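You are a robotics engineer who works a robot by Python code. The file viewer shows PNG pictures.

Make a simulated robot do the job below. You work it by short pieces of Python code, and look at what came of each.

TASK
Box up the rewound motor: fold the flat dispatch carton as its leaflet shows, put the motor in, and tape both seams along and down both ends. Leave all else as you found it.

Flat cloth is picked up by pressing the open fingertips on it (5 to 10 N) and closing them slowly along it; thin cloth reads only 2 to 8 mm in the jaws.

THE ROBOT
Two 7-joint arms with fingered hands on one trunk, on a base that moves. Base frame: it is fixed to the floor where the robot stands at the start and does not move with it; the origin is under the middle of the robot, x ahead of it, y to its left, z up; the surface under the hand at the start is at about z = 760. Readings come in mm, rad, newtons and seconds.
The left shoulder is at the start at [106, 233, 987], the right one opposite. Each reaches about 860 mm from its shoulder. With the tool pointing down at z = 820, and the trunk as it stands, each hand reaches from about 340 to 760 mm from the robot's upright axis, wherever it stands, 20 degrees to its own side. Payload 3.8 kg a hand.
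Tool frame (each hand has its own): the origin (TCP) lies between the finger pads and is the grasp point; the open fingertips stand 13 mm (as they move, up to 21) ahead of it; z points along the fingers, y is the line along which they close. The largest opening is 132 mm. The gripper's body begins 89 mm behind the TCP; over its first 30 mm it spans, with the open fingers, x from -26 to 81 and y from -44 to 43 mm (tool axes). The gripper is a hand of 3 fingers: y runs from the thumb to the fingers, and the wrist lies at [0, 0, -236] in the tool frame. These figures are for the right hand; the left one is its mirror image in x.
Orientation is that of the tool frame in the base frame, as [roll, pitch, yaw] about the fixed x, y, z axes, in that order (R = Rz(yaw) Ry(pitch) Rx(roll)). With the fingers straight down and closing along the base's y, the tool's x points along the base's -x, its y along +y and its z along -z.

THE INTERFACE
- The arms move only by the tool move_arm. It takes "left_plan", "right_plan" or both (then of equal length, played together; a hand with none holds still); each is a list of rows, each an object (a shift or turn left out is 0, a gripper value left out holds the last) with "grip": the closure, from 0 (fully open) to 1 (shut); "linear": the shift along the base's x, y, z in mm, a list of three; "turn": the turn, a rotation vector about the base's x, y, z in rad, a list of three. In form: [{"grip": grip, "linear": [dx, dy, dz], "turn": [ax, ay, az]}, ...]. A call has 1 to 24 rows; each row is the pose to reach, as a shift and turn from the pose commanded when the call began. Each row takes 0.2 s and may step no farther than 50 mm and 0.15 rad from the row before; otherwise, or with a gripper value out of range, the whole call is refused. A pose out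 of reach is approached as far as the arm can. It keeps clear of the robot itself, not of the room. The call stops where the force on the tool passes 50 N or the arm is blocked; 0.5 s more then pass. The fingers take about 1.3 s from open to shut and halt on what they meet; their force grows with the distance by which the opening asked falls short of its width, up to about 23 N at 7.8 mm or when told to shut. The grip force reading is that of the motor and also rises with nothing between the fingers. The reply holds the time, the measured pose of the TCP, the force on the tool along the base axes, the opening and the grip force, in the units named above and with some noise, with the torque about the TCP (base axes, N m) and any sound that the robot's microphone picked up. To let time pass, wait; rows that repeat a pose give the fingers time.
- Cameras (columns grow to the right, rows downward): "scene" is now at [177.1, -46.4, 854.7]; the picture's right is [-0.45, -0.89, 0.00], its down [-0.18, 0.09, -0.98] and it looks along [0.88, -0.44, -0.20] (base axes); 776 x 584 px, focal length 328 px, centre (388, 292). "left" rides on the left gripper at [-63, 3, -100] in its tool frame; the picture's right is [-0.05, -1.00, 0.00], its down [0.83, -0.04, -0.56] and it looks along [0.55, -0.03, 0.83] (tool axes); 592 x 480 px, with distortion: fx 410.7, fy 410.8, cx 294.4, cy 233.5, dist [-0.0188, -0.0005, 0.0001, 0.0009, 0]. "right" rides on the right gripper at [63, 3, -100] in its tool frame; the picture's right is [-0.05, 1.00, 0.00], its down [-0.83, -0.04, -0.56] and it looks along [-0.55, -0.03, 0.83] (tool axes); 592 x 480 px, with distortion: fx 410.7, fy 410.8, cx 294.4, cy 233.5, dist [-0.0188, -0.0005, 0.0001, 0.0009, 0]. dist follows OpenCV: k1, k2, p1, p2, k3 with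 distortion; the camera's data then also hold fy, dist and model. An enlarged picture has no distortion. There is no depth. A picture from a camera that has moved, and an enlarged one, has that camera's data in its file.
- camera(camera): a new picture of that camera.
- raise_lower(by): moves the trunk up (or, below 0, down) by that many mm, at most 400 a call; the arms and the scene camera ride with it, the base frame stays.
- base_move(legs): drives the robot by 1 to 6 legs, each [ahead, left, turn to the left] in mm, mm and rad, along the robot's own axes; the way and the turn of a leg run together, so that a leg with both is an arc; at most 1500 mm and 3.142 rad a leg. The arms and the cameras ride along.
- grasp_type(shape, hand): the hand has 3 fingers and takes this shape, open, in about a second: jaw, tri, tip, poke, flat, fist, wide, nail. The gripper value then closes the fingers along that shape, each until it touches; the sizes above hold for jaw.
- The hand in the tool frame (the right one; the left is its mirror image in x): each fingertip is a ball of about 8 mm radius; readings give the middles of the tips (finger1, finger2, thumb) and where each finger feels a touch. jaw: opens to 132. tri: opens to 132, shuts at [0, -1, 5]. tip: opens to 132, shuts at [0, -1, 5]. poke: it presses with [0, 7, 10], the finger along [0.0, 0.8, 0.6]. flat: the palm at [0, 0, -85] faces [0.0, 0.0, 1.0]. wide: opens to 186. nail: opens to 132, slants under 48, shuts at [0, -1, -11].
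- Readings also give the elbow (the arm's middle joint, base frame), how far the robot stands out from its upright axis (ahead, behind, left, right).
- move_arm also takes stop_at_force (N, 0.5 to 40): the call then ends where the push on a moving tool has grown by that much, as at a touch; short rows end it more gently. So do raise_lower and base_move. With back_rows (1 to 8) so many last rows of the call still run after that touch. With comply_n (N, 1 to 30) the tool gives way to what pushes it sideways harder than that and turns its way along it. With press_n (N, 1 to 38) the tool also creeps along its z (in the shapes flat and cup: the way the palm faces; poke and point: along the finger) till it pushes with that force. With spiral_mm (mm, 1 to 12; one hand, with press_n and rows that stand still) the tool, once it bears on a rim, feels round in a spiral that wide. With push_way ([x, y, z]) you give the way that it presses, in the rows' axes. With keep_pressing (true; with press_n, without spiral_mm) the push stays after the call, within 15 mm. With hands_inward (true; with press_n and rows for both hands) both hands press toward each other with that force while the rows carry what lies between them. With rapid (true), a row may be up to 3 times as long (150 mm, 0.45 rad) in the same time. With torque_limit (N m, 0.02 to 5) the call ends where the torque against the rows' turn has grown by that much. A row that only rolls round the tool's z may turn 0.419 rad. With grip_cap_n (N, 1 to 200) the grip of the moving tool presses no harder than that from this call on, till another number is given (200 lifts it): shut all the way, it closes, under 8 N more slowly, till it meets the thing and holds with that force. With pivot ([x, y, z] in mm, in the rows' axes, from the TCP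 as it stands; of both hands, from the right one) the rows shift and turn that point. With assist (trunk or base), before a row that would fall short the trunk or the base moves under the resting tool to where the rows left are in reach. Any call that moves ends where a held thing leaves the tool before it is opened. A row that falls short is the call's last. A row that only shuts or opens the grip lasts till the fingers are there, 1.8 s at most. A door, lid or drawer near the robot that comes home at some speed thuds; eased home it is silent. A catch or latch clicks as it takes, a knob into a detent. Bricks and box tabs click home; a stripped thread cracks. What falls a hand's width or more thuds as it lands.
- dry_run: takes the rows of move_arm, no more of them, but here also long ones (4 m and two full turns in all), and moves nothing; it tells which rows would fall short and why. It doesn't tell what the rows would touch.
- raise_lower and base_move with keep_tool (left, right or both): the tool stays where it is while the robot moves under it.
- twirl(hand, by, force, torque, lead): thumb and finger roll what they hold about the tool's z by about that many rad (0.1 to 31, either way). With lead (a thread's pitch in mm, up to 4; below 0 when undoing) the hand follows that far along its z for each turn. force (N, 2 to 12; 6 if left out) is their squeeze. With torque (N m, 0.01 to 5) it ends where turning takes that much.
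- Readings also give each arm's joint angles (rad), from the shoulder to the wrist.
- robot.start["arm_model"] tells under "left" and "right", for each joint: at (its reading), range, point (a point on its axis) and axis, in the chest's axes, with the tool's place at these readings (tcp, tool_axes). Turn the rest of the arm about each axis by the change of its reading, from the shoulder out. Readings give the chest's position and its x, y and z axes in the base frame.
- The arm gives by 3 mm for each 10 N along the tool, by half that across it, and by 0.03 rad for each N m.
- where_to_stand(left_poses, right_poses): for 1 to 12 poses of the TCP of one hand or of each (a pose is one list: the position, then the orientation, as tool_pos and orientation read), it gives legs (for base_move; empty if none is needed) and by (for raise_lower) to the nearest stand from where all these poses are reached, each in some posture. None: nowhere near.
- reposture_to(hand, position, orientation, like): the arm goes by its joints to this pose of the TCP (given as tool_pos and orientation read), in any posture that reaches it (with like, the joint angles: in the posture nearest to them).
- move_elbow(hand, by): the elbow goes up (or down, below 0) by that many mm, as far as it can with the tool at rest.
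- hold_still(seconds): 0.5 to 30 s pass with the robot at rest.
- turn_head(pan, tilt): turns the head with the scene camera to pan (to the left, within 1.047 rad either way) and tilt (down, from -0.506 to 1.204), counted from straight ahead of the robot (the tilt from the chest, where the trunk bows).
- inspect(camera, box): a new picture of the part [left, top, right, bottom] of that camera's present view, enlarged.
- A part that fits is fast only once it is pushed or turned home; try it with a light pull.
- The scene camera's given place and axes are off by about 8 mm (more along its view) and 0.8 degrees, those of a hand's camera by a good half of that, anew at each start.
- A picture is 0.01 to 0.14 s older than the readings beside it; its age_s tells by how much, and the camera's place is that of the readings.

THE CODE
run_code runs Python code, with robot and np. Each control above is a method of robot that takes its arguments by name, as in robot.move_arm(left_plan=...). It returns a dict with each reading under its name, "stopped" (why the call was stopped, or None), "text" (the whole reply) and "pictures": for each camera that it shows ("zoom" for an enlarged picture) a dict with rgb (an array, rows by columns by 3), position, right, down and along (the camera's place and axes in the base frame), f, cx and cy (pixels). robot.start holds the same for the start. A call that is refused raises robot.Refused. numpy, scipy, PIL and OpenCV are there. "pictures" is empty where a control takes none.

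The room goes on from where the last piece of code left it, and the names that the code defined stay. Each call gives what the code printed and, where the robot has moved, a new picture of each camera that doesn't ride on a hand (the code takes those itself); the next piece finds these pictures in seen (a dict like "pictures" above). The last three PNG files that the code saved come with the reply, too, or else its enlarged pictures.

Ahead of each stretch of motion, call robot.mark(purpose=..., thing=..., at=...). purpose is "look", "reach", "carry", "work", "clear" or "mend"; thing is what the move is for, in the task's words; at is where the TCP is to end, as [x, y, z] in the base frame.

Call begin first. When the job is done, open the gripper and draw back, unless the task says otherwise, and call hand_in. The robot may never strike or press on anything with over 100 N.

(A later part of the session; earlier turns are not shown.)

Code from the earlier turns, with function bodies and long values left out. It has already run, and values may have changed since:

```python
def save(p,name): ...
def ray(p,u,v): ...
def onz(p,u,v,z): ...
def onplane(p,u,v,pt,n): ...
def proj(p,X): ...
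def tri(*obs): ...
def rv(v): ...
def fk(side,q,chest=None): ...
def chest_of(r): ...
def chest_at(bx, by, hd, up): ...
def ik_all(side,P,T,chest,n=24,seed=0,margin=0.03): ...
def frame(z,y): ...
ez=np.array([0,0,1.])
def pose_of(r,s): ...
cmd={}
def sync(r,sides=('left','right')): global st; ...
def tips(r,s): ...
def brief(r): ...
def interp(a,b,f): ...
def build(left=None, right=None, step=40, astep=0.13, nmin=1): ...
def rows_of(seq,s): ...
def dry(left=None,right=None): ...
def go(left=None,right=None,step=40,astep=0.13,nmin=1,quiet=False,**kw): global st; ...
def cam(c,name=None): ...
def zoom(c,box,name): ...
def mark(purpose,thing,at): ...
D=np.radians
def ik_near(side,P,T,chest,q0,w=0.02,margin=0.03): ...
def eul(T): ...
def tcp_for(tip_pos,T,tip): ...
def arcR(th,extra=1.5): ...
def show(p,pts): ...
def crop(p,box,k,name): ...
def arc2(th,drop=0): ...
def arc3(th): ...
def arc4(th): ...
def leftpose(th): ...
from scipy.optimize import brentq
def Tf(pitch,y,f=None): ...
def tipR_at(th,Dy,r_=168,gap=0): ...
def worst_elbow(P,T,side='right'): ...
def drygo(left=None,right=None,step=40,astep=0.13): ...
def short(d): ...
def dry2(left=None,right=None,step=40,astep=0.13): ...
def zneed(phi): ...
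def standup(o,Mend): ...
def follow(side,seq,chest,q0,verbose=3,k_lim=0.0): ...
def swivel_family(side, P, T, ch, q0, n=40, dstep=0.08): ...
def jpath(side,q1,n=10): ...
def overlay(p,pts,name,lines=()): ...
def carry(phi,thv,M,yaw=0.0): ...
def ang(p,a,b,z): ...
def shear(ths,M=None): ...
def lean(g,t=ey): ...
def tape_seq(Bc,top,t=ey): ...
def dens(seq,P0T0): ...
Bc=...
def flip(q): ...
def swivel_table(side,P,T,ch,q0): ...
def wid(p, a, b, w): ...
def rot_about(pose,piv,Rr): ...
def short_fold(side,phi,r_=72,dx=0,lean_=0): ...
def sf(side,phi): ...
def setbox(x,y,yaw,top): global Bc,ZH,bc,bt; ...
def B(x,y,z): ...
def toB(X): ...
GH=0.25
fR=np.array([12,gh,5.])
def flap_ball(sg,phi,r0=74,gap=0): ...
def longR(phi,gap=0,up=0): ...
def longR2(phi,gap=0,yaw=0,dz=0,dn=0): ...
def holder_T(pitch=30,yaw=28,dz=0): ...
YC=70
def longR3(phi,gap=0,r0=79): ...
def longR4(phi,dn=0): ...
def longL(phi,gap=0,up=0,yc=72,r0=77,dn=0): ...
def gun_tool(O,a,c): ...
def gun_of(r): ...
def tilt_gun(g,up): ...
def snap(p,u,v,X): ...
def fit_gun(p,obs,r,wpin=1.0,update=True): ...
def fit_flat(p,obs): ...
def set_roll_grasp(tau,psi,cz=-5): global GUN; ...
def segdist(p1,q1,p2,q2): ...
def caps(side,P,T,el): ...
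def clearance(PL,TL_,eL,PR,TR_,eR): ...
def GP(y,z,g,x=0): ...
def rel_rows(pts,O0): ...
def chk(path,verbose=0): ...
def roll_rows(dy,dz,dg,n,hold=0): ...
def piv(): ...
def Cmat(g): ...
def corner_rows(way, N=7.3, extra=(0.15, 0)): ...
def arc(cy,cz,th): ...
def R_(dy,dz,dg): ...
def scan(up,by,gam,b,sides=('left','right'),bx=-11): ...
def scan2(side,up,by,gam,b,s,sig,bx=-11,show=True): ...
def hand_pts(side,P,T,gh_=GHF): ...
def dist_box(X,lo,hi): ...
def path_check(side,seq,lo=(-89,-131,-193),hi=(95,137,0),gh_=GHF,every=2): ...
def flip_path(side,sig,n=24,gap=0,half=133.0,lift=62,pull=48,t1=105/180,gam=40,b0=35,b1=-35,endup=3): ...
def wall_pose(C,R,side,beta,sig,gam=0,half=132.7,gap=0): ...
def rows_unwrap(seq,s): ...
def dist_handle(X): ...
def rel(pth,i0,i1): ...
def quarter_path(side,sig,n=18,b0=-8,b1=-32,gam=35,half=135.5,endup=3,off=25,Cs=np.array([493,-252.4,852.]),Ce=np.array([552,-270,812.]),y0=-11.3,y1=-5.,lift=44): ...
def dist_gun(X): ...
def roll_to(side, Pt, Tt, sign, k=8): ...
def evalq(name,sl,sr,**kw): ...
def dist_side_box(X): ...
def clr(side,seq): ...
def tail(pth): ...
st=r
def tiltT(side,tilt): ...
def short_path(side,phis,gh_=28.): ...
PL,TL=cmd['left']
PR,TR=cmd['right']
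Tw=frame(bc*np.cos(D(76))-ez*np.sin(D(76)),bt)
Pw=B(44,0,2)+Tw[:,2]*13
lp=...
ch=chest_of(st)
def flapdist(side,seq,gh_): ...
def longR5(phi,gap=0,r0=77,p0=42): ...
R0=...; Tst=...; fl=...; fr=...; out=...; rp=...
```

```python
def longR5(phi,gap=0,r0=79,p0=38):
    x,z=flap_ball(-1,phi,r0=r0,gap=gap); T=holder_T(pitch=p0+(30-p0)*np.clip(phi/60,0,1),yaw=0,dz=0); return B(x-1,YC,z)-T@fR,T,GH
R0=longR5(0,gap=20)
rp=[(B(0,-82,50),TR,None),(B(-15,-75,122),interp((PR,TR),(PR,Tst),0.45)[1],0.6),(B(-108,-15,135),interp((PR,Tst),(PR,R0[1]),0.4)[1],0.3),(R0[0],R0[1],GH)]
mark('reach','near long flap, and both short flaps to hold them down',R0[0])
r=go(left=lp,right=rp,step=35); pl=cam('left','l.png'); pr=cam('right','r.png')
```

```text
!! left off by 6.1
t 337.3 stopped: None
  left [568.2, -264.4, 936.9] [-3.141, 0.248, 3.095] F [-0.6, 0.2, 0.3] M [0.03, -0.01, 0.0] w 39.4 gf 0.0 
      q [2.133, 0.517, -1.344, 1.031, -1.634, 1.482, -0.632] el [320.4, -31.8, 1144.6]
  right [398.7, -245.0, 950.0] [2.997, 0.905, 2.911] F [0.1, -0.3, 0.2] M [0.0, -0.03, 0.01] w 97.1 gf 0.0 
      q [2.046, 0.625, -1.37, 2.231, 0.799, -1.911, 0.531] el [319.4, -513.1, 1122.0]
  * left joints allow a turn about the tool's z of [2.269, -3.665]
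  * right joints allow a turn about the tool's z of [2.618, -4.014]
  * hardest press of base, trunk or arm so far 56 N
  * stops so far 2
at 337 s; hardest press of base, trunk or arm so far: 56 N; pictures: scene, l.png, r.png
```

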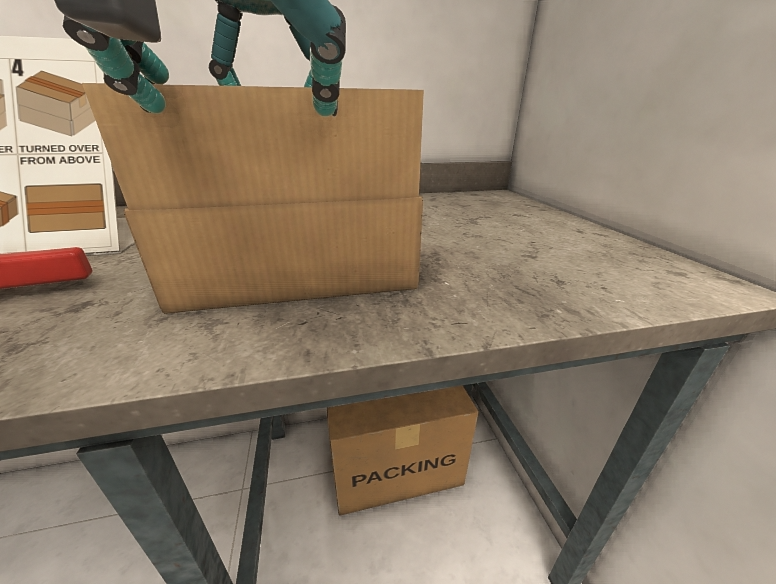

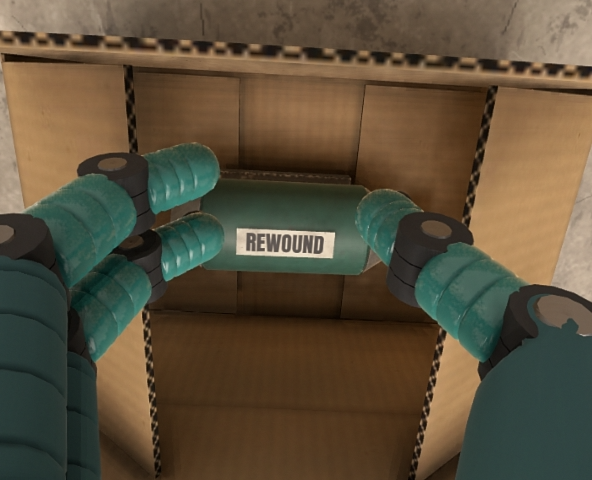

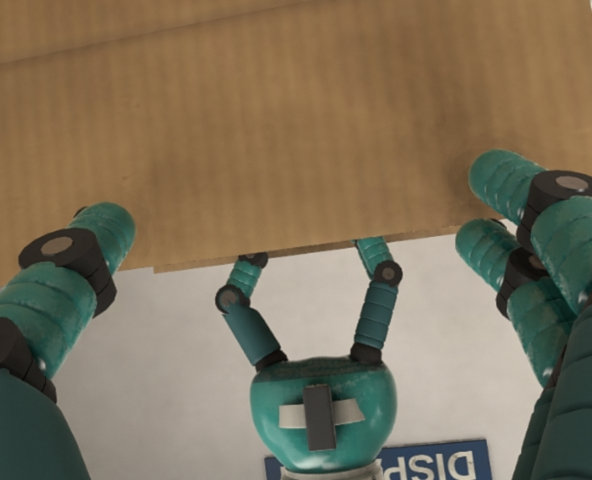

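```python
sync(st,('left',))
for sg,uv in ((1,(129,70)),(-1,(492,92)),(1,(156,470)),(-1,(414,470))):
    f=lambda ph: toB(onz(pl,*uv,868-7+88*np.cos(D(ph))))[1]-sg*(130.5-88*np.sin(D(ph)))+1
    ph=brentq(f,20,100); print(sg,round(ph,1),toB(onz(pl,*uv,868-7+88*np.cos(D(ph)))).round())
mark('work','hold both short flaps down',Pw)
r=robot.grasp_type(shape='wide',hand='left'); st=r; print(r['left_fingertips'],r['left_force'],r['left_gripper_width'])
P,T=pose_of(r,'left'); print([toB(P+T@np.array(t_)).round() for t_ in r['left_fingertips']])
pl=cam('left','l.png')
```

```text
1 58.2 [89. 55. 39.]
-1 52.8 [ 87. -61.  46.]
1 56.2 [-81.  56.  42.]
-1 53.8 [-74. -60.  45.]
[[-11.6, 98.6, -9.2], [12.3, 98.7, -10.3], [-0.3, -98.9, -12.1]] [-0.4, 0.6, 0.5] 155.3
[array([59., 98., 81.]), array([36., 99., 76.]), array([ 47., -99.,  81.])]
at 338 s; hardest press of base, trunk or arm so far: 56 N; pictures: scene, l.png
```

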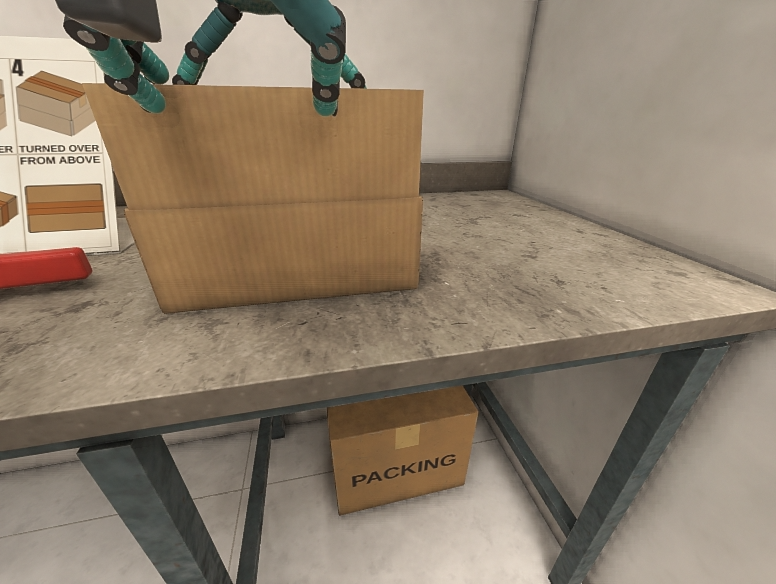

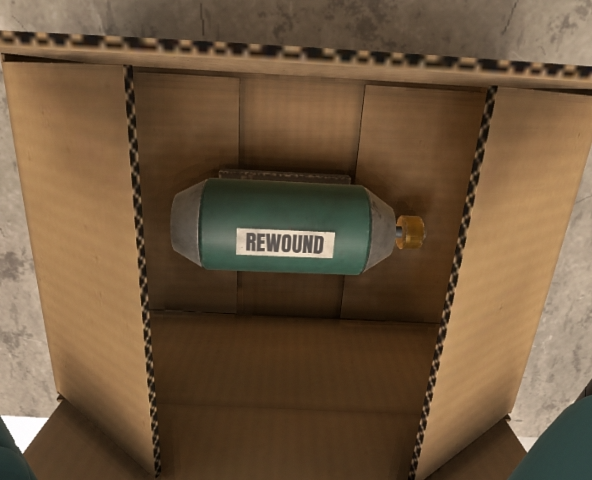

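```python
P,T=cmd['left']
r=go(left=[(P-ez*45-bc*3,T,None),(P-ez*62-bc*3,T,None),(P-ez*72-bc*3,T,None),(P-ez*79-bc*3,T,None)],step=25)
P,T=pose_of(r,'left'); print([toB(P+T@np.array(t_)).round() for t_ in r['left_fingertips']])
pl=cam('left','l.png')
```

```text
t 339.7 stopped: None
  left [564.8, -263.6, 860.9] [3.141, 0.25, 3.095] F [0.4, -0.7, 7.8] M [0.21, 0.12, -0.03] w 185.3 gf 0.0 
      q [2.023, 0.501, -1.391, 1.075, -1.703, 1.372, -0.583] el [323.6, -25.2, 1102.6]
  right [398.2, -245.2, 950.0] [2.997, 0.905, 2.911] F [0.1, 0.0, -0.2] M [-0.03, 0.0, 0.01] w 97.1 gf 0.0 
      q [2.044, 0.625, -1.372, 2.231, 0.799, -1.911, 0.531] el [319.4, -513.1, 1122.0]
  * left_touch [None, [12.7, 101.4, -7.9], [2.3, -99.9, -8.6]]
  * left joints allow a turn about the tool's z of [2.269, -3.665]
  * hardest press of base, trunk or arm so far 56 N
  * stops so far 2
[array([ 55., 100.,   8.]), array([ 31., 103.,   3.]), array([  42., -101.,    8.])]
at 340 s; hardest press of base, trunk or arm so far: 56 N; pictures: scene, l.png
```

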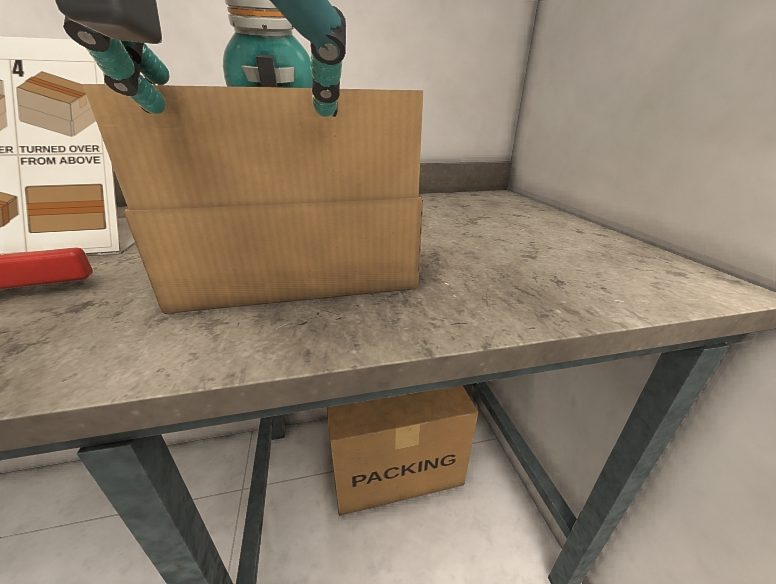

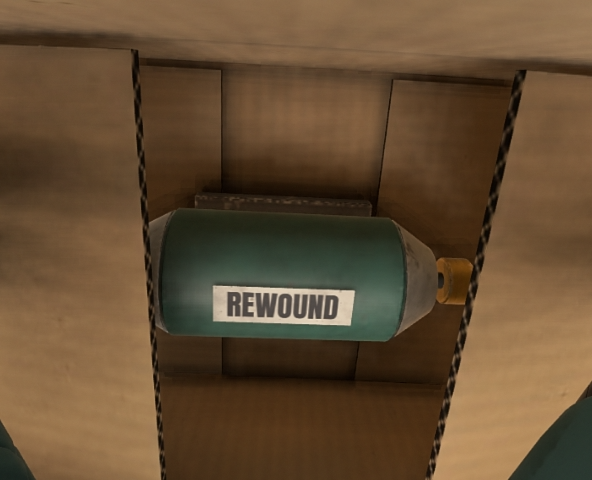

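```python
for sg,uv in ((1,(135,52)),(-1,(519,73)),(1,(161,470)),(-1,(432,470))):
    X=[toB(onplane(pl,*uv,B(0,sg*42.5-1,0),bt))]; print(sg,X[0].round())
P,T=cmd['left']; Tw2=rv(bc*D(1.3))@T
pp=[longR5(0,gap=8)]+[longR5(p_) for p_ in range(0,71,7)]
mark('work','fold the near long flap',longR5(90)[0])
r=go(left=[(P-ez*3,Tw2,None)]*len(pp),right=pp,step=30)
pl=cam('left','l.png'); pr=cam('right','r.png')
```

```text
1 [90. 42. -6.]
-1 [ 88. -44.  17.]
1 [-42.  42.  -1.]
-1 [-20. -44.  16.]
t 343.0 stopped: stopped in row 12 (right hand): the force on the tool passed its limit at 54 N (the readings are from after the stop); the commanded pose is now the measured one
  left [565.7, -261.5, 857.2] [3.124, 0.25, 3.089] F [-0.1, 1.2, 3.3] M [0.0, 0.04, 0.05] w 185.6 gf 0.1 
      q [2.021, 0.49, -1.4, 1.065, -1.707, 1.377, -0.588] el [324.2, -25.6, 1103.4]
  right [482.7, -246.6, 938.0] [2.79, 1.052, 2.741] F [-2.6, 1.2, 4.8] M [0.29, -0.05, 0.16] w 100.5 gf 0.0 
      q [2.035, 0.682, -1.541, 2.075, 0.515, -1.681, 0.529] el [321.5, -534.0, 1119.1]
  * left_touch [None, [12.9, 104.0, -7.8], [2.2, -102.6, -7.7]]
  * right_touch [[7.3, 62.1, 15.4], [-7.0, 60.9, 14.2], [-4.6, -60.7, 13.9]]
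  * left joints allow a turn about the tool's z of [2.269, -3.665]
  * right joints allow a turn about the tool's z of [4.014, -4.363]
  * hardest press of base, trunk or arm so far 56 N
  * stops so far 3, the hardest at 54 N
  * stopped in row 12 (right hand) the force on the tool passed its limit at 54 N (the readings are from after the stop); the commanded pose is now the measured one
at 343 s; hardest force stop 54 N; hardest press of base, trunk or arm so far: 56 N; pictures: scene, l.png, r.png
```

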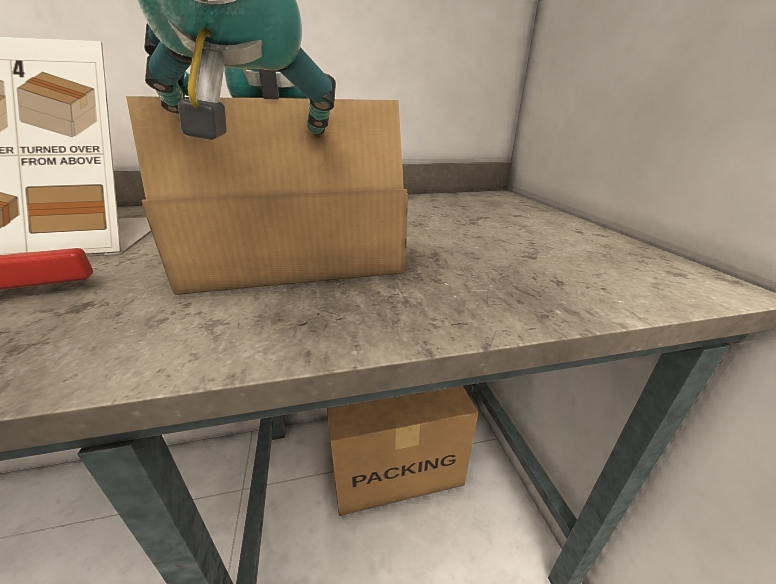

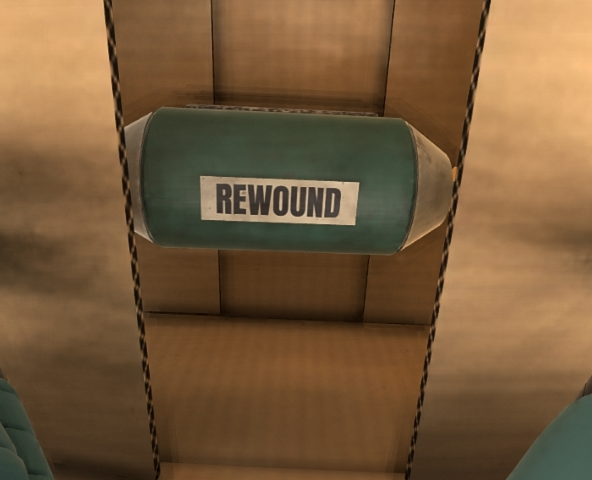

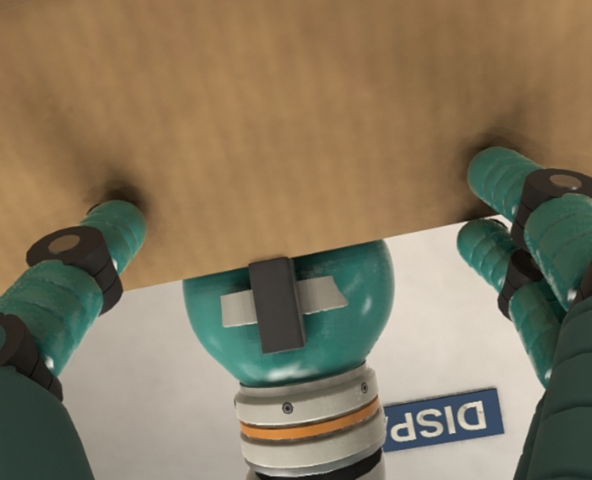

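```python
print(st['text'])
zs=zoom('scene',[110,70,430,310],'z1.png')
```

```text
time_s: 343.0
left_tool_pos: [565.7, -261.5, 857.2]
left_orientation: [3.124, 0.25, 3.089]
left_force: [-0.1, 1.2, 3.3]
left_torque: [0.0, 0.04, 0.05]
left_gripper_width: 185.6
left_finger_force: 0.1
left_shape: wide
left_fingertips: [[-11.8, 100.1, -12.2], [11.7, 105.2, -13.9], [0.0, -101.8, -15.8]]
left_touch: [-, [12.9, 104.0, -7.8], [2.2, -102.6, -7.7]]
left_joint angles: [2.021, 0.49, -1.4, 1.065, -1.707, 1.377, -0.588]
left_elbow: [324.2, -25.6, 1103.4]
right_tool_pos: [482.7, -246.6, 938.0]
right_orientation: [2.79, 1.052, 2.741]
right_force: [-2.6, 1.2, 4.8]
right_torque: [0.29, -0.05, 0.16]
right_gripper_width: 100.5
right_finger_force: 0.0
right_shape: jaw
right_fingertips: [[12.5, 57.3, 7.2], [-12.3, 57.4, 4.7], [0.2, -54.6, 4.9]]
right_touch: [[7.3, 62.1, 15.4], [-7.0, 60.9, 14.2], [-4.6, -60.7, 13.9]]
right_joint angles: [2.035, 0.682, -1.541, 2.075, 0.515, -1.681, 0.529]
right_elbow: [321.5, -534.0, 1119.1]
left joints allow a turn about the tool's z of: [2.269, -3.665]
right joints allow a turn about the tool's z of: [4.014, -4.363]
trunk travel left (down, up): [-387.0, 95.0]
robot x, y, heading: [-89.5, -247.6, 0.004]
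stands out: [704.0, 280.0, 308.0, 349.0]
chest position: [-48.0, -251.3, 1085.6]
chest axes: [[0.9026, -0.0002, -0.4304], [0.0002, 1.0, -0.0001], [0.4304, 0.0, 0.9026]]
head pan, tilt: [-0.251, 0.501]
hardest press of base, trunk or arm so far: 56 N
stops so far: 3, the hardest at 54 N
stopped in row 12 (right hand): the force on the tool passed its limit at 54 N (the readings are from after the stop); the commanded pose is now the measured one
at 343 s; hardest press of base, trunk or arm so far: 56 N; pictures: z1.png
```

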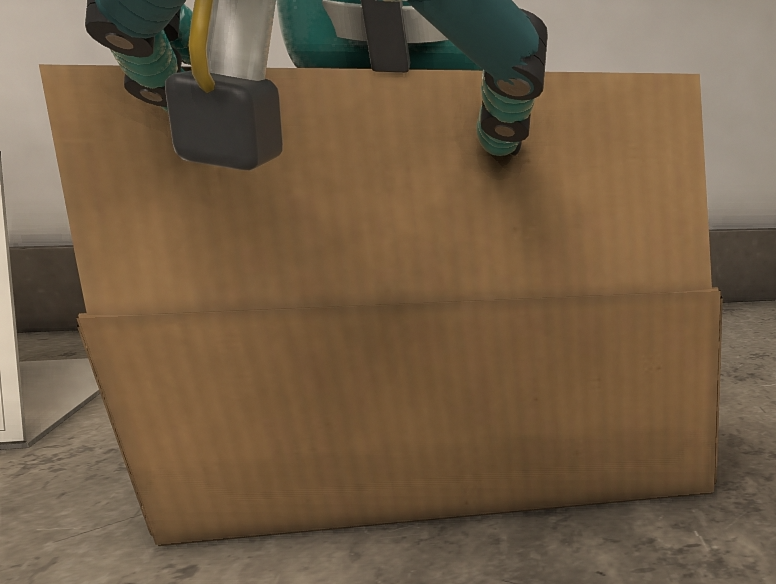

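```python
sync(st)
a1,a2=onz(zs,156,545,760),onz(zs,714,493,760); yw=np.degrees(np.arctan2(-(a1-a2)[0],(a1-a2)[1])); print(a1,a2,yw,np.linalg.norm(a1-a2))
b0=np.array([np.cos(D(yw)),np.sin(D(yw)),0]); cen=(a1+a2)/2+90.5*b0+np.cross(ez,b0)*1; print(cen, toB(cen))
old=(Bc.copy(),bc.copy(),bt.copy())
setbox(cen[0],cen[1],yw,868)
for uv in [(79,314),(720,288)]: print('crease',toB(onplane(zs,*uv,B(-91,0,0),bc)).round(1))
for uv,y in [((39,64),126),((700,73),-128)]:
    f=lambda ph: toB(onplane(zs,*uv,B(-90+90*np.sin(D(ph)),0,0),bc))[2]-(-4+90*np.cos(D(ph)))
    ph=brentq(f,5,80); print('near flap',round(ph,1),toB(onplane(zs,*uv,B(-90+90*np.sin(D(ph)),0,0),bc)).round())
for s_ in ('left','right'):
    P,T=pose_of(st,s_); print(s_,toB(P).round(),[toB(P+T@np.array(t_)).round().tolist() for t_ in st[s_+'_fingertips']],'dbox',toB(P+T@np.array([42 if s_=='left' else -42,0,-115.])).round())
for sg,uv in ((1,(108,10)),(-1,(486,10)),(1,(156,470)),(-1,(409,470))): print(sg,toB(onplane(pl,*uv,B(0,sg*42.5-1,0),bt)).round())
print('label',[toB(onz(pl,*uv,824)).round() for uv in ((201,177),(358,183))])
print('floor near edge',[toB(onz(pl,*uv,768)).round() for uv in ((146,313),(429,325))])
```

```text
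[ 478.1  -124.49  760.  ] [ 467.75 -389.52  760.  ] -2.2354027196533637 265.2290781050414
[ 563.4  -259.53  760.  ] [  44.68    4.43 -108.  ]
crease [-91.  129.5  -3.1]
crease [ -91.  -133.8   -4. ]
near flap 14.4 [-68. 124.  83.]
near flap 17.2 [ -63. -130.   82.]
left [  2.  -2. -11.] [[12.0, 98.0, 6.0], [-11.0, 103.0, 2.0], [-2.0, -104.0, 3.0]] dbox [-67.  -3.  90.]
right [-81.  10.  70.] [[-78.0, 69.0, 66.0], [-68.0, 64.0, 88.0], [-80.0, -44.0, 58.0]] dbox [-163.   -1.  160.]
1 [53. 41. -1.]
-1 [ 56. -44.   0.]
1 [-89.  41.  -3.]
-1 [-77. -43.   3.]
label [array([  7.,  31., -44.]), array([  7., -26., -44.])]
floor near edge [array([ -84.,   78., -100.]), array([ -85.,  -83., -100.])]
at 343 s; hardest press of base, trunk or arm so far: 56 N; pictures: none, as the robot has not moved
```

```python
mark('mend','short flaps: hold them lower, carton had slid',B(44,0,-16))
r=robot.move_arm(left_plan=[{'linear':[0,0,3.]}]); print(r['left_force'],r['right_force'])
r=robot.base_move(legs=[[44,0,0]],keep_tool='right'); sync(r); brief(r); print(r['robot x, y, heading'])
for s_ in ('left','right'):
    P,T=pose_of(st,s_); print(s_,toB(P).round(),[toB(P+T@np.array(t_)).round().tolist() for t_ in st[s_+'_fingertips']])
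pl=cam('left','l.png'); zs=zoom('scene',[70,50,450,335],'z1.png')
```

```text
[0.4, 1.0, 3.2] [-4.2, 0.2, 2.7]
t 345.9 stopped: None
  left [608.8, -261.8, 861.1] [3.117, 0.25, 3.087] F [-0.3, 0.9, 1.3] M [0.11, 0.03, 0.02] w 185.3 gf 0.1 
      q [2.021, 0.489, -1.403, 1.059, -1.707, 1.382, -0.592] el [363.5, -30.2, 1109.4]
  right [481.1, -246.3, 940.9] [2.802, 1.058, 2.748] F [-3.0, 0.3, 3.8] M [0.24, -0.04, 0.13] w 98.3 gf 0.1 
      q [2.033, 0.644, -1.538, 2.199, 0.531, -1.826, 0.604] el [362.4, -522.4, 1120.2]
  * left_touch [None, [12.9, 101.2, -5.7], [2.2, -102.2, -8.1]]
  * right_touch [[7.6, 61.5, 13.5], [-7.3, 61.5, 12.4], [-5.1, -63.7, 13.3]]
  * hardest press of base, trunk or arm so far 56 N
  * stops so far 3, the hardest at 54 N
[-37.1, -253.8, -0.002]
left [45. -0. -7.] [[55.0, 99.0, 10.0], [31.0, 102.0, 4.0], [40.0, -103.0, 6.0]]
right [-83.  10.  73.] [[-81.0, 68.0, 69.0], [-70.0, 65.0, 91.0], [-83.0, -47.0, 61.0]]
at 346 s; hardest press of base, trunk or arm so far: 56 N; pictures: scene, l.png, z1.png
```

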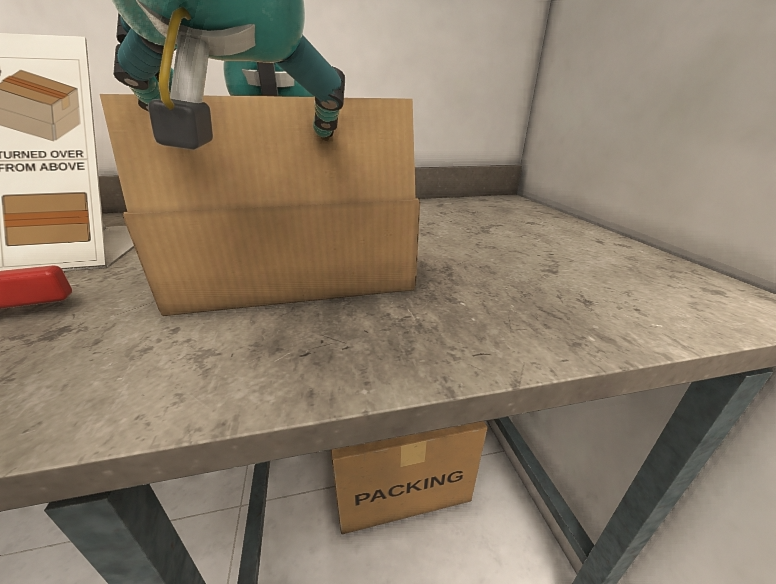

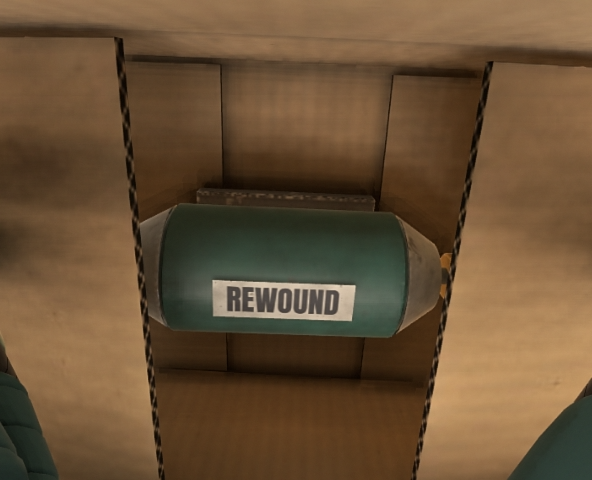

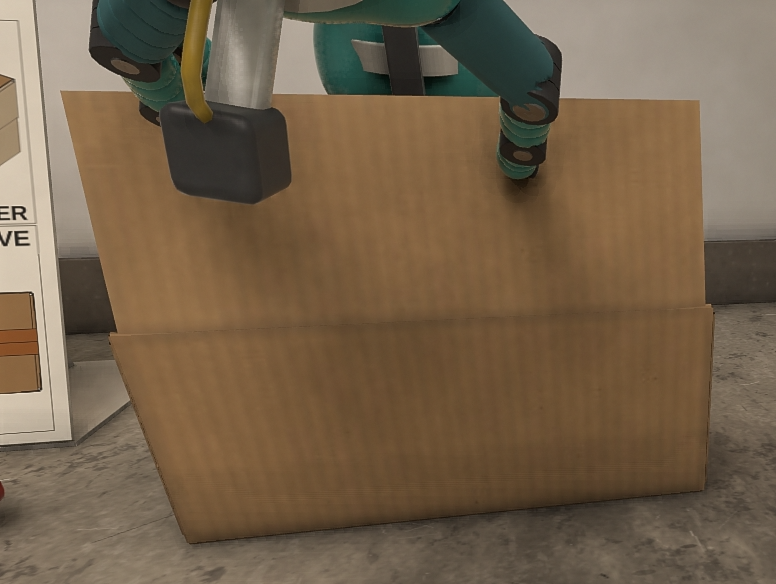

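```python
a1,a2=onz(zs,188,543,760),onz(zs,705,490,760); yw=np.degrees(np.arctan2(-(a1-a2)[0],(a1-a2)[1])); b0=np.array([np.cos(D(yw)),np.sin(D(yw)),0]); cen=(a1+a2)/2+90.5*b0+np.cross(ez,b0)*1; print(cen,yw)
P,T=cmd['left']
r=go(left=[(P-ez*6,rv(bc*D(0.3))@T,None),(P-ez*11.5,rv(bc*D(0.6))@T,None)],right=[(None,None,None),longR5(15)],step=30)
for s_ in ('left','right'):
    P,T=pose_of(st,s_); print(s_,toB(P).round(),[toB(P+T@np.array(t_)).round().tolist() for t_ in st[s_+'_fingertips']])
pl=cam('left','l.png'); pr=cam('right','r.png')
```

```text
[ 565.6  -259.71  760.  ] -2.3400206590924872
t 347.0 stopped: None
  left [610.0, -262.0, 854.4] [3.11, 0.25, 3.084] F [0.2, 1.0, 9.5] M [-0.17, 0.02, -0.08] w 185.2 gf 0.1 
      q [2.014, 0.478, -1.408, 1.051, -1.714, 1.375, -0.593] el [365.7, -35.1, 1105.6]
  right [482.2, -245.1, 951.9] [2.996, 0.935, 2.931] F [-2.6, -0.7, -0.6] M [-0.02, 0.04, 0.14] w 97.6 gf 0.1 
      q [2.07, 0.672, -1.44, 2.142, 0.749, -1.766, 0.463] el [360.9, -528.4, 1137.3]
  * left_touch [[-9.3, 100.1, -6.3], None, [2.1, -103.5, -9.0]]
  * right_touch [[7.0, 61.0, 13.4], None, None]
  * left joints allow a turn about the tool's z of [2.269, -3.665]
  * right joints allow a turn about the tool's z of [2.793, -4.014]
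  * hardest press of base, trunk or arm so far 56 N
  * stops so far 3, the hardest at 54 N
left [ 47.  -1. -14.] [[56.0, 99.0, 4.0], [31.0, 108.0, 5.0], [42.0, -103.0, -1.0]]
right [-82.  11.  84.] [[-81.0, 69.0, 76.0], [-69.0, 66.0, 96.0], [-82.0, -46.0, 76.0]]
at 347 s; hardest press of base, trunk or arm so far: 56 N; pictures: scene, l.png, r.png
```

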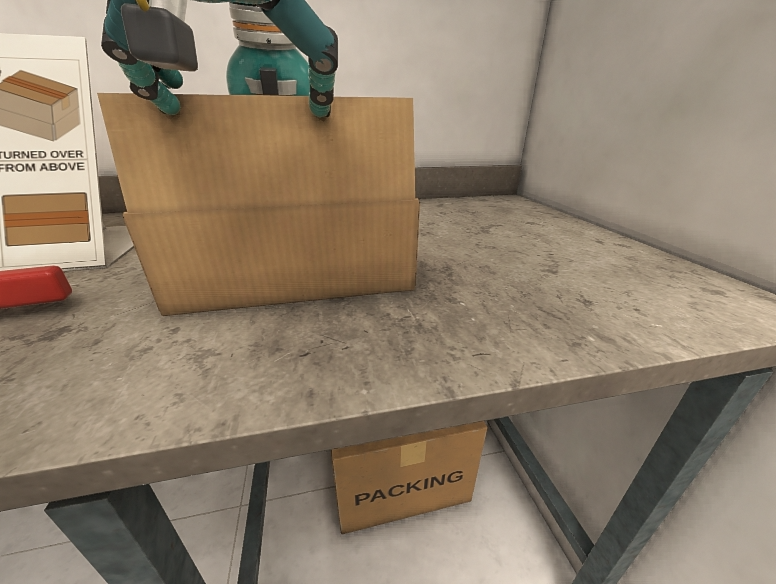

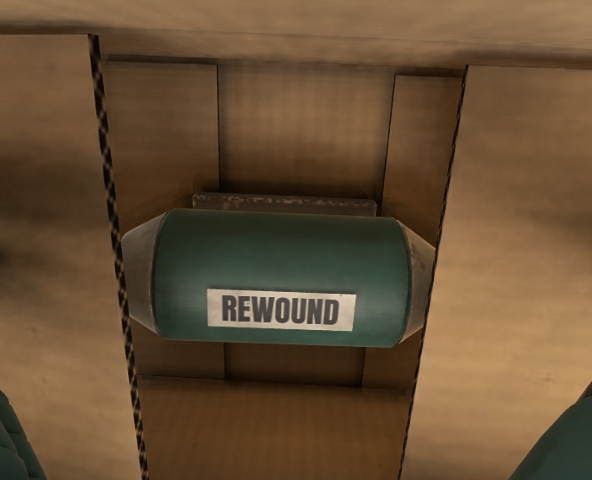

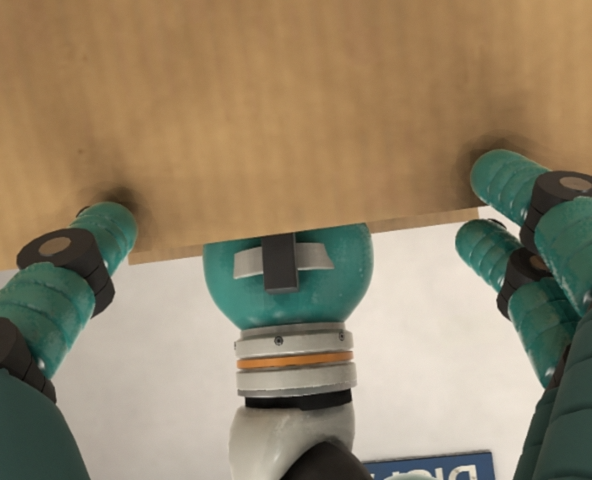

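```python
setbox(cen[0],cen[1],yw,868)
def tipz(p_,pairs):
    out=[]
    for sg,uv in pairs:
        f=lambda ph: toB(onz(p_,*uv,868-5+88*np.cos(D(ph))))[1]-sg*(130.5-88*np.sin(D(ph)))+1
        try: ph=brentq(f,45,125)
        except Exception: ph=np.nan
        out.append((sg,round(ph,1),toB(onz(p_,*uv,868-5+88*np.cos(D(ph)))).round().tolist()))
    return out
print(tipz(pl,((1,(89,36)),(-1,(468,66)),(1,(141,470)),(-1,(402,470)))))
print('floor flap edges',[toB(onz(pl,*uv,768)).round().tolist() for uv in ((217,66),(394,76),(225,375),(363,382))])
print(st['left_fingertips'])
```

```text
[(1, 80.6, [88.0, 43.0, 9.0]), (-1, nan, [nan, nan, nan]), (1, 81.5, [-30.0, 42.0, 8.0]), (-1, nan, [nan, nan, nan])]
floor flap edges [[88.0, 38.0, -100.0], [87.0, -42.0, -100.0], [-80.0, 37.0, -100.0], [-81.0, -44.0, -100.0]]
[[-11.8, 100.1, -12.2], [12.1, 109.2, -18.7], [-0.2, -102.2, -16.0]]
at 347 s; hardest press of base, trunk or arm so far: 56 N; pictures: none, as the robot has not moved
```

```python
P,T=cmd['left']
r=go(left=[(P+ez*1,rv(-bc*D(1.8))@T,0.12)]*3,step=30)
P,T=pose_of(st,'left'); print(toB(P).round(),[toB(P+T@np.array(t_)).round().tolist() for t_ in st['left_fingertips']])
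pl=cam('left','l.png')
```

```text
t 348.3 stopped: None
  left [609.1, -260.7, 855.3] [3.126, 0.254, 3.089] F [-0.2, 0.6, 9.4] M [0.28, 0.09, -0.03] w 149.1 gf 10.8 
      q [2.011, 0.494, -1.401, 1.068, -1.712, 1.367, -0.586] el [365.7, -29.7, 1105.0]
  right [482.0, -245.0, 952.1] [2.992, 0.936, 2.929] F [-1.6, 0.3, 0.0] M [-0.01, 0.04, 0.12] w 97.7 gf 0.0 
      q [2.07, 0.672, -1.438, 2.142, 0.749, -1.768, 0.463] el [360.9, -528.4, 1137.3]
  * left_mean force [-0.9, 0.96, 10.06]
  * left_touch [None, [16.2, 93.5, 1.8], [5.3, -79.7, 10.6]]
  * right_mean force [-2.76, 0.53, 0.35]
  * right_touch [[6.9, 61.3, 12.9], None, None]
  * left joints allow a turn about the tool's z of [2.269, -3.665]
  * hardest press of base, trunk or arm so far 56 N
  * stops so far 3, the hardest at 54 N
[ 44.   1. -13.] [[56.0, 75.0, -11.0], [33.0, 88.0, -12.0], [44.0, -72.0, -16.0]]
at 348 s; hardest press of base, trunk or arm so far: 56 N; pictures: scene, l.png
```

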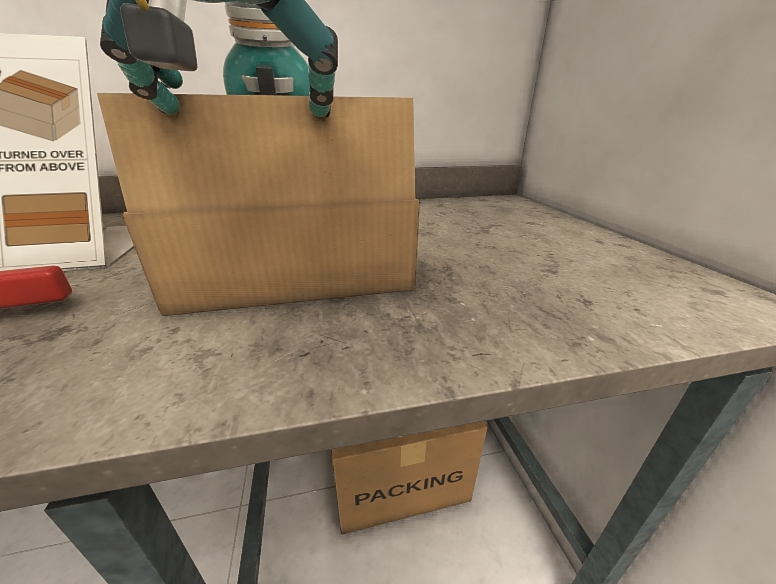

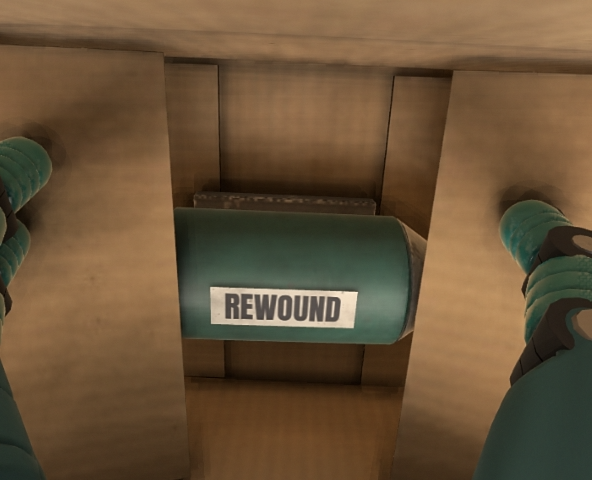

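```python
P,T=cmd['left']
pp=[longR5(p_) for p_ in (21,27,33,39,45)]
mark('work','fold the near long flap',longR5(90)[0])
r=go(left=[(P+ez*4,T,None)]*len(pp),right=pp,step=30)
pl=cam('left','l.png'); pr=cam('right','r.png')
```

```text
t 350.0 stopped: None
  left [610.8, -261.0, 859.4] [3.136, 0.251, 3.094] F [0.8, -0.2, 7.2] M [0.05, 0.11, 0.01] w 162.5 gf 0.2 
      q [2.011, 0.499, -1.396, 1.072, -1.707, 1.365, -0.588] el [367.3, -21.3, 1103.5]
  right [516.1, -246.5, 937.0] [2.969, 0.998, 2.904] F [-5.8, -0.1, 3.1] M [0.14, 0.05, 0.26] w 98.8 gf 0.1 
      q [2.033, 0.67, -1.501, 2.063, 0.616, -1.698, 0.442] el [363.6, -530.2, 1122.6]
  * left_touch [None, [17.0, 95.9, 1.4], [5.3, -96.8, 0.3]]
  * right_touch [[16.3, 61.6, 13.0], None, [4.4, -65.2, 12.2]]
  * left joints allow a turn about the tool's z of [2.269, -3.665]
  * right joints allow a turn about the tool's z of [4.014, -4.189]
  * hardest press of base, trunk or arm so far 56 N
  * stops so far 3, the hardest at 54 N
at 350 s; hardest press of base, trunk or arm so far: 56 N; pictures: scene, l.png, r.png
```

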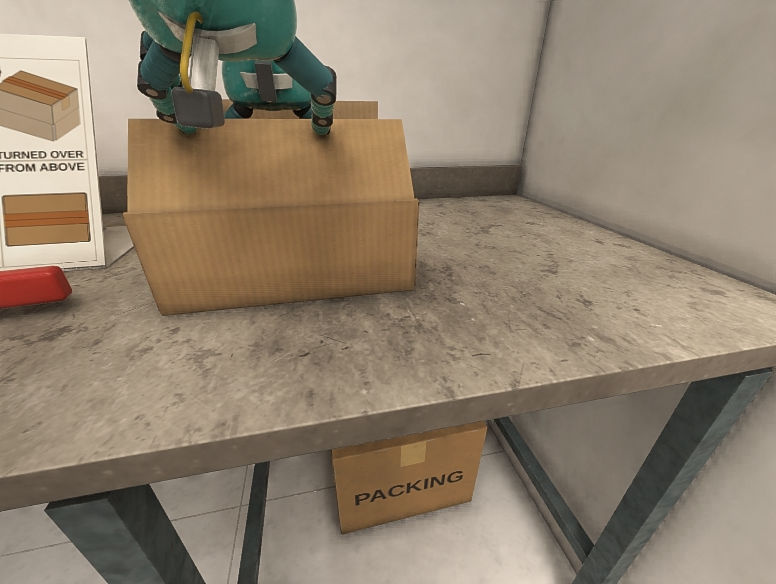

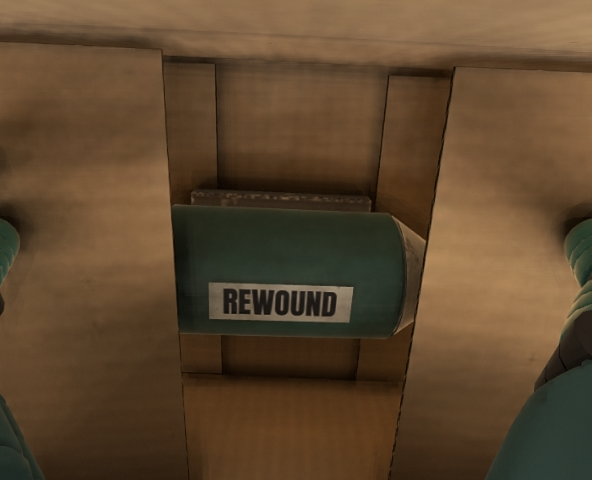

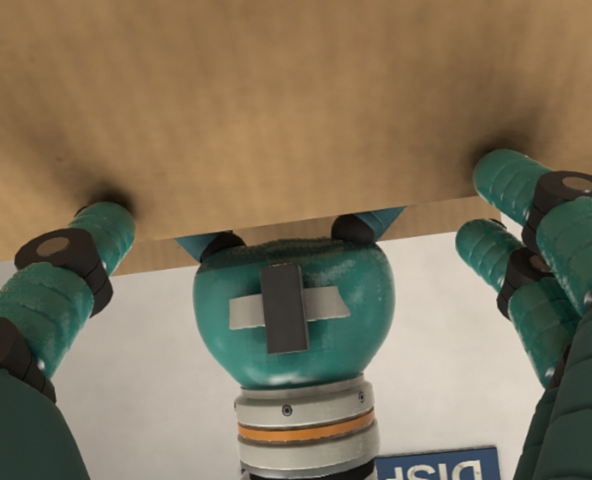

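```python
pp=[longR5(p_) for p_ in (52,59,66,73,80,86,90)]
r=go(right=pp,step=30)
PR,TR=pose_of(r,'right'); print([toB(PR+TR@np.array(t_)).round().tolist() for t_ in r['right_fingertips']])
if not r['stopped'] and np.linalg.norm(r['right_force'])<14:
    r=robot.move_arm(right_plan=[{'linear':[0,0,0]}]*5,press_n=10,push_way=[0,0,-1],keep_pressing=True); sync(r,('right',)); brief(r)
    PR,TR=pose_of(r,'right'); print([toB(PR+TR@np.array(t_)).round().tolist() for t_ in r['right_fingertips']])
pl=cam('left','l.png'); pr=cam('right','r.png')
```

```text
t 351.9 stopped: None
  left [610.8, -261.1, 859.4] [3.138, 0.251, 3.094] F [0.0, -1.4, 6.9] M [0.06, 0.07, 0.0] w 163.2 gf 0.5 
      q [2.014, 0.503, -1.395, 1.075, -1.705, 1.368, -0.586] el [367.1, -24.7, 1104.9]
  right [542.1, -249.2, 889.8] [2.967, 1.047, 2.894] F [1.1, -0.7, 4.9] M [-0.31, -0.05, 0.03] w 98.2 gf 0.0 
      q [1.967, 0.628, -1.6, 1.965, 0.469, -1.634, 0.476] el [363.1, -525.7, 1092.1]
  * left_touch [None, [15.8, 96.0, 0.8], [5.3, -96.2, 1.1]]
  * right_touch [None, None, [5.5, -63.9, 13.3]]
  * right joints allow a turn about the tool's z of [4.014, -4.363]
  * hardest press of base, trunk or arm so far 56 N
  * stops so far 3, the hardest at 54 N
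[[-22.0, 68.0, 13.0], [-12.0, 64.0, 35.0], [-24.0, -48.0, 15.0]]
t 353.2 stopped: None
  left [610.8, -261.0, 859.4] [3.136, 0.251, 3.094] F [0.1, -1.1, 7.2] M [0.05, 0.04, 0.0] w 163.2 gf 0.6 
      q [2.014, 0.501, -1.395, 1.075, -1.705, 1.368, -0.586] el [367.1, -24.7, 1104.9]
  right [541.3, -248.0, 884.1] [2.964, 1.047, 2.892] F [0.1, 0.1, 4.5] M [-0.27, 0.0, -0.01] w 98.6 gf 0.0 
      q [1.957, 0.623, -1.606, 1.958, 0.457, -1.63, 0.482] el [366.2, -521.4, 1085.8]
  * left_mean force [-0.25, -1.23, 7.35]
  * left_touch [None, [15.4, 95.9, 1.0], [5.0, -97.2, 1.0]]
  * right_mean force [1.08, 0.33, 4.69]
  * right_still pressing with 10
  * right_touch [None, None, [4.8, -64.5, 13.3]]
  * right joints allow a turn about the tool's z of [4.014, -4.363]
  * hardest press of base, trunk or arm so far 56 N
  * stops so far 3, the hardest at 54 N
[[-22.0, 70.0, 8.0], [-13.0, 66.0, 29.0], [-26.0, -48.0, 9.0]]
at 353 s; hardest press of base, trunk or arm so far: 56 N; pictures: scene, l.png, r.png
```

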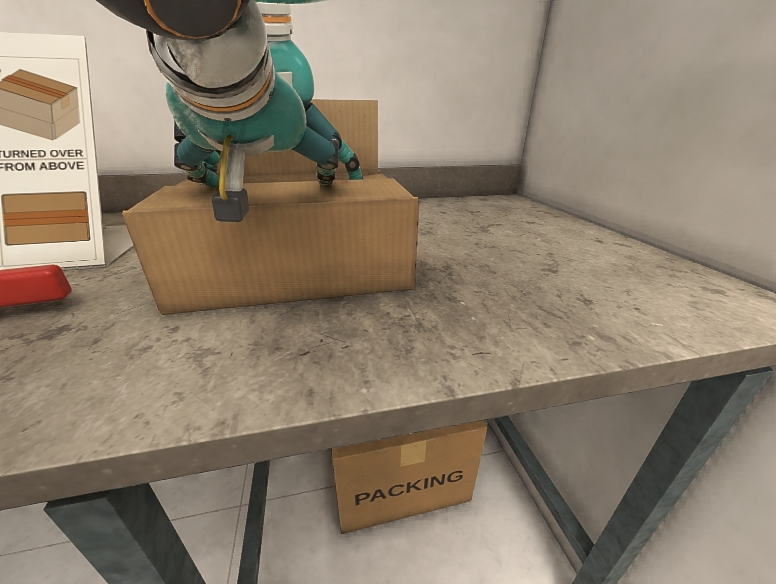

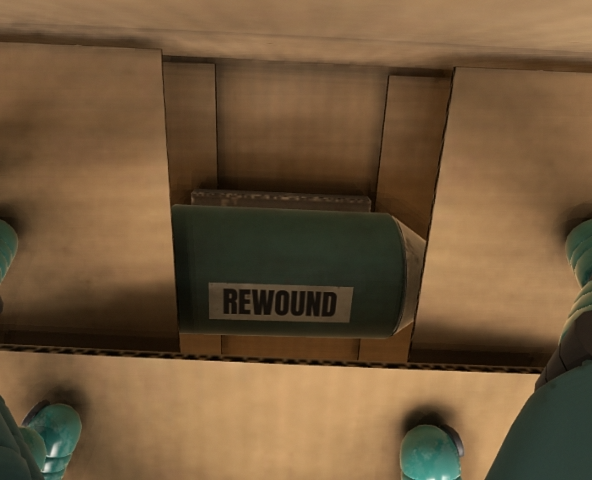

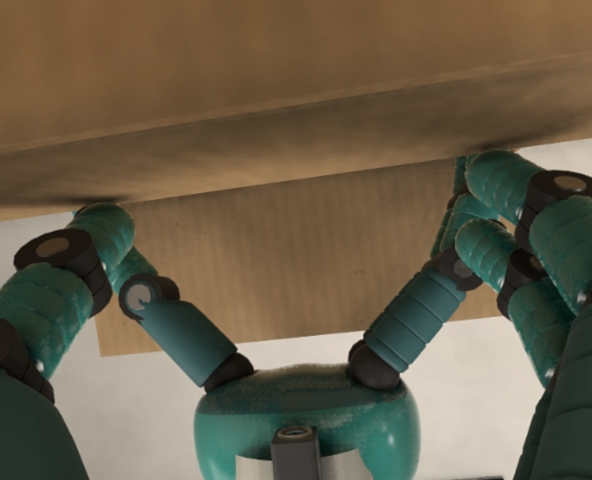

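```python
P,T=cmd['left']; GW=0.858
def longL2(phi,**kw):
    P_,T_,g=longL(phi,**kw); return P_,T_,GW
L0=longL2(0,gap=9)
lp=[(P+ez*30,T,0.12),(B(46,15,75),T,0.45),(B(70,42,122),interp((P,T),(P,L0[1]),0.6)[1],GW),(L0[0]+ez*32+bc*6,L0[1],GW),L0]
out=build(lp,None,25,0.13); fl=follow('left',out['left']+[longL2(p_) for p_ in range(0,91,10)],chest_of(st),st['left_joint angles'],5)
PR,TR=pose_of(st,'right')
print([clearance(a[0],a[1],x[1],PR,TR,np.array(st['right_elbow']))[0] for a,x in zip(out['left']+[longL2(p_) for p_ in range(0,91,10)],fl)])
mark('reach','far long flap',L0[0])
r=go(left=lp,step=25); print(r['left_fingertips'])
for s_ in ('left','right'):
    P,T=pose_of(st,s_); print(s_,toB(P).round(),[toB(P+T@np.array(t_)).round().tolist() for t_ in st[s_+'_fingertips']])
pl=cam('left','l.png'); pr=cam('right','r.png')
```

```text
left 0 [ 2.03  0.51 -1.39  1.08 -1.7   1.38 -0.59] [ 367.  -24. 1110.] 
    left 5 [ 2.14  0.6  -1.34  1.1  -1.65  1.48 -0.64] [ 361.   -6. 1156.] 
    left 10 [ 2.16  0.59 -1.35  0.95 -1.76  1.33 -0.75] [ 361.  -10. 1160.] 
    left 15 [ 2.1   0.69 -1.37  1.23 -1.79  1.34 -0.57] [ 360.   26. 1150.] 
    left 20 [ 2.06  0.64 -1.35  1.13 -1.61  1.47 -0.67] [ 363.   14. 1132.] 
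    left 22 [ 2.03  0.57 -1.35  0.98 -1.55  1.51 -0.76] [ 366.   -5. 1118.] 
[36, 40, 45, 54, 66, 78, 91, 105, 114, 124, 135, 124, 110, 105, 96, 87, 80, 74, 69, 61, 54, 49, 46]
t 354.1 stopped: stopped in row 3 (left hand): the held thing left the tool; the commanded pose is now the measured one
  left [608.9, -260.6, 877.6] [3.138, 0.251, 3.094] F [-0.2, 1.0, 3.4] M [0.02, 0.05, -0.01] w 130.9 gf 21.3 
      q [2.042, 0.515, -1.381, 1.082, -1.689, 1.398, -0.59] el [368.0, -23.5, 1114.1]
  right [541.9, -247.1, 880.6] [2.97, 1.047, 2.895] F [2.1, 0.4, 4.6] M [-0.29, -0.04, 0.07] w 98.9 gf 0.0 
      q [1.953, 0.62, -1.609, 1.957, 0.452, -1.632, 0.483] el [365.8, -522.1, 1087.2]
  * left_touch [None, [16.0, 68.0, 14.8], [5.0, -60.9, 17.8]]
  * right_still pressing with 10
  * right_touch [None, None, [4.9, -65.0, 12.6]]
  * left joints allow a turn about the tool's z of [2.269, -3.665]
  * hardest press of base, trunk or arm so far 56 N
  * stops so far 3, the hardest at 54 N
  * stopped in row 3 (left hand) the held thing left the tool; the commanded pose is now the measured one
[[-12.0, 59.2, 6.7], [12.3, 62.4, 8.1], [-0.8, -56.1, 9.1]]
left [43.  1. 10.] [[57.0, 60.0, 6.0], [34.0, 63.0, -1.0], [46.0, -55.0, 1.0]]
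right [-24.  12.  13.] [[-22.0, 70.0, 4.0], [-12.0, 67.0, 25.0], [-25.0, -47.0, 5.0]]
at 355 s; hardest press of base, trunk or arm so far: 56 N; pictures: scene, l.png, r.png
```

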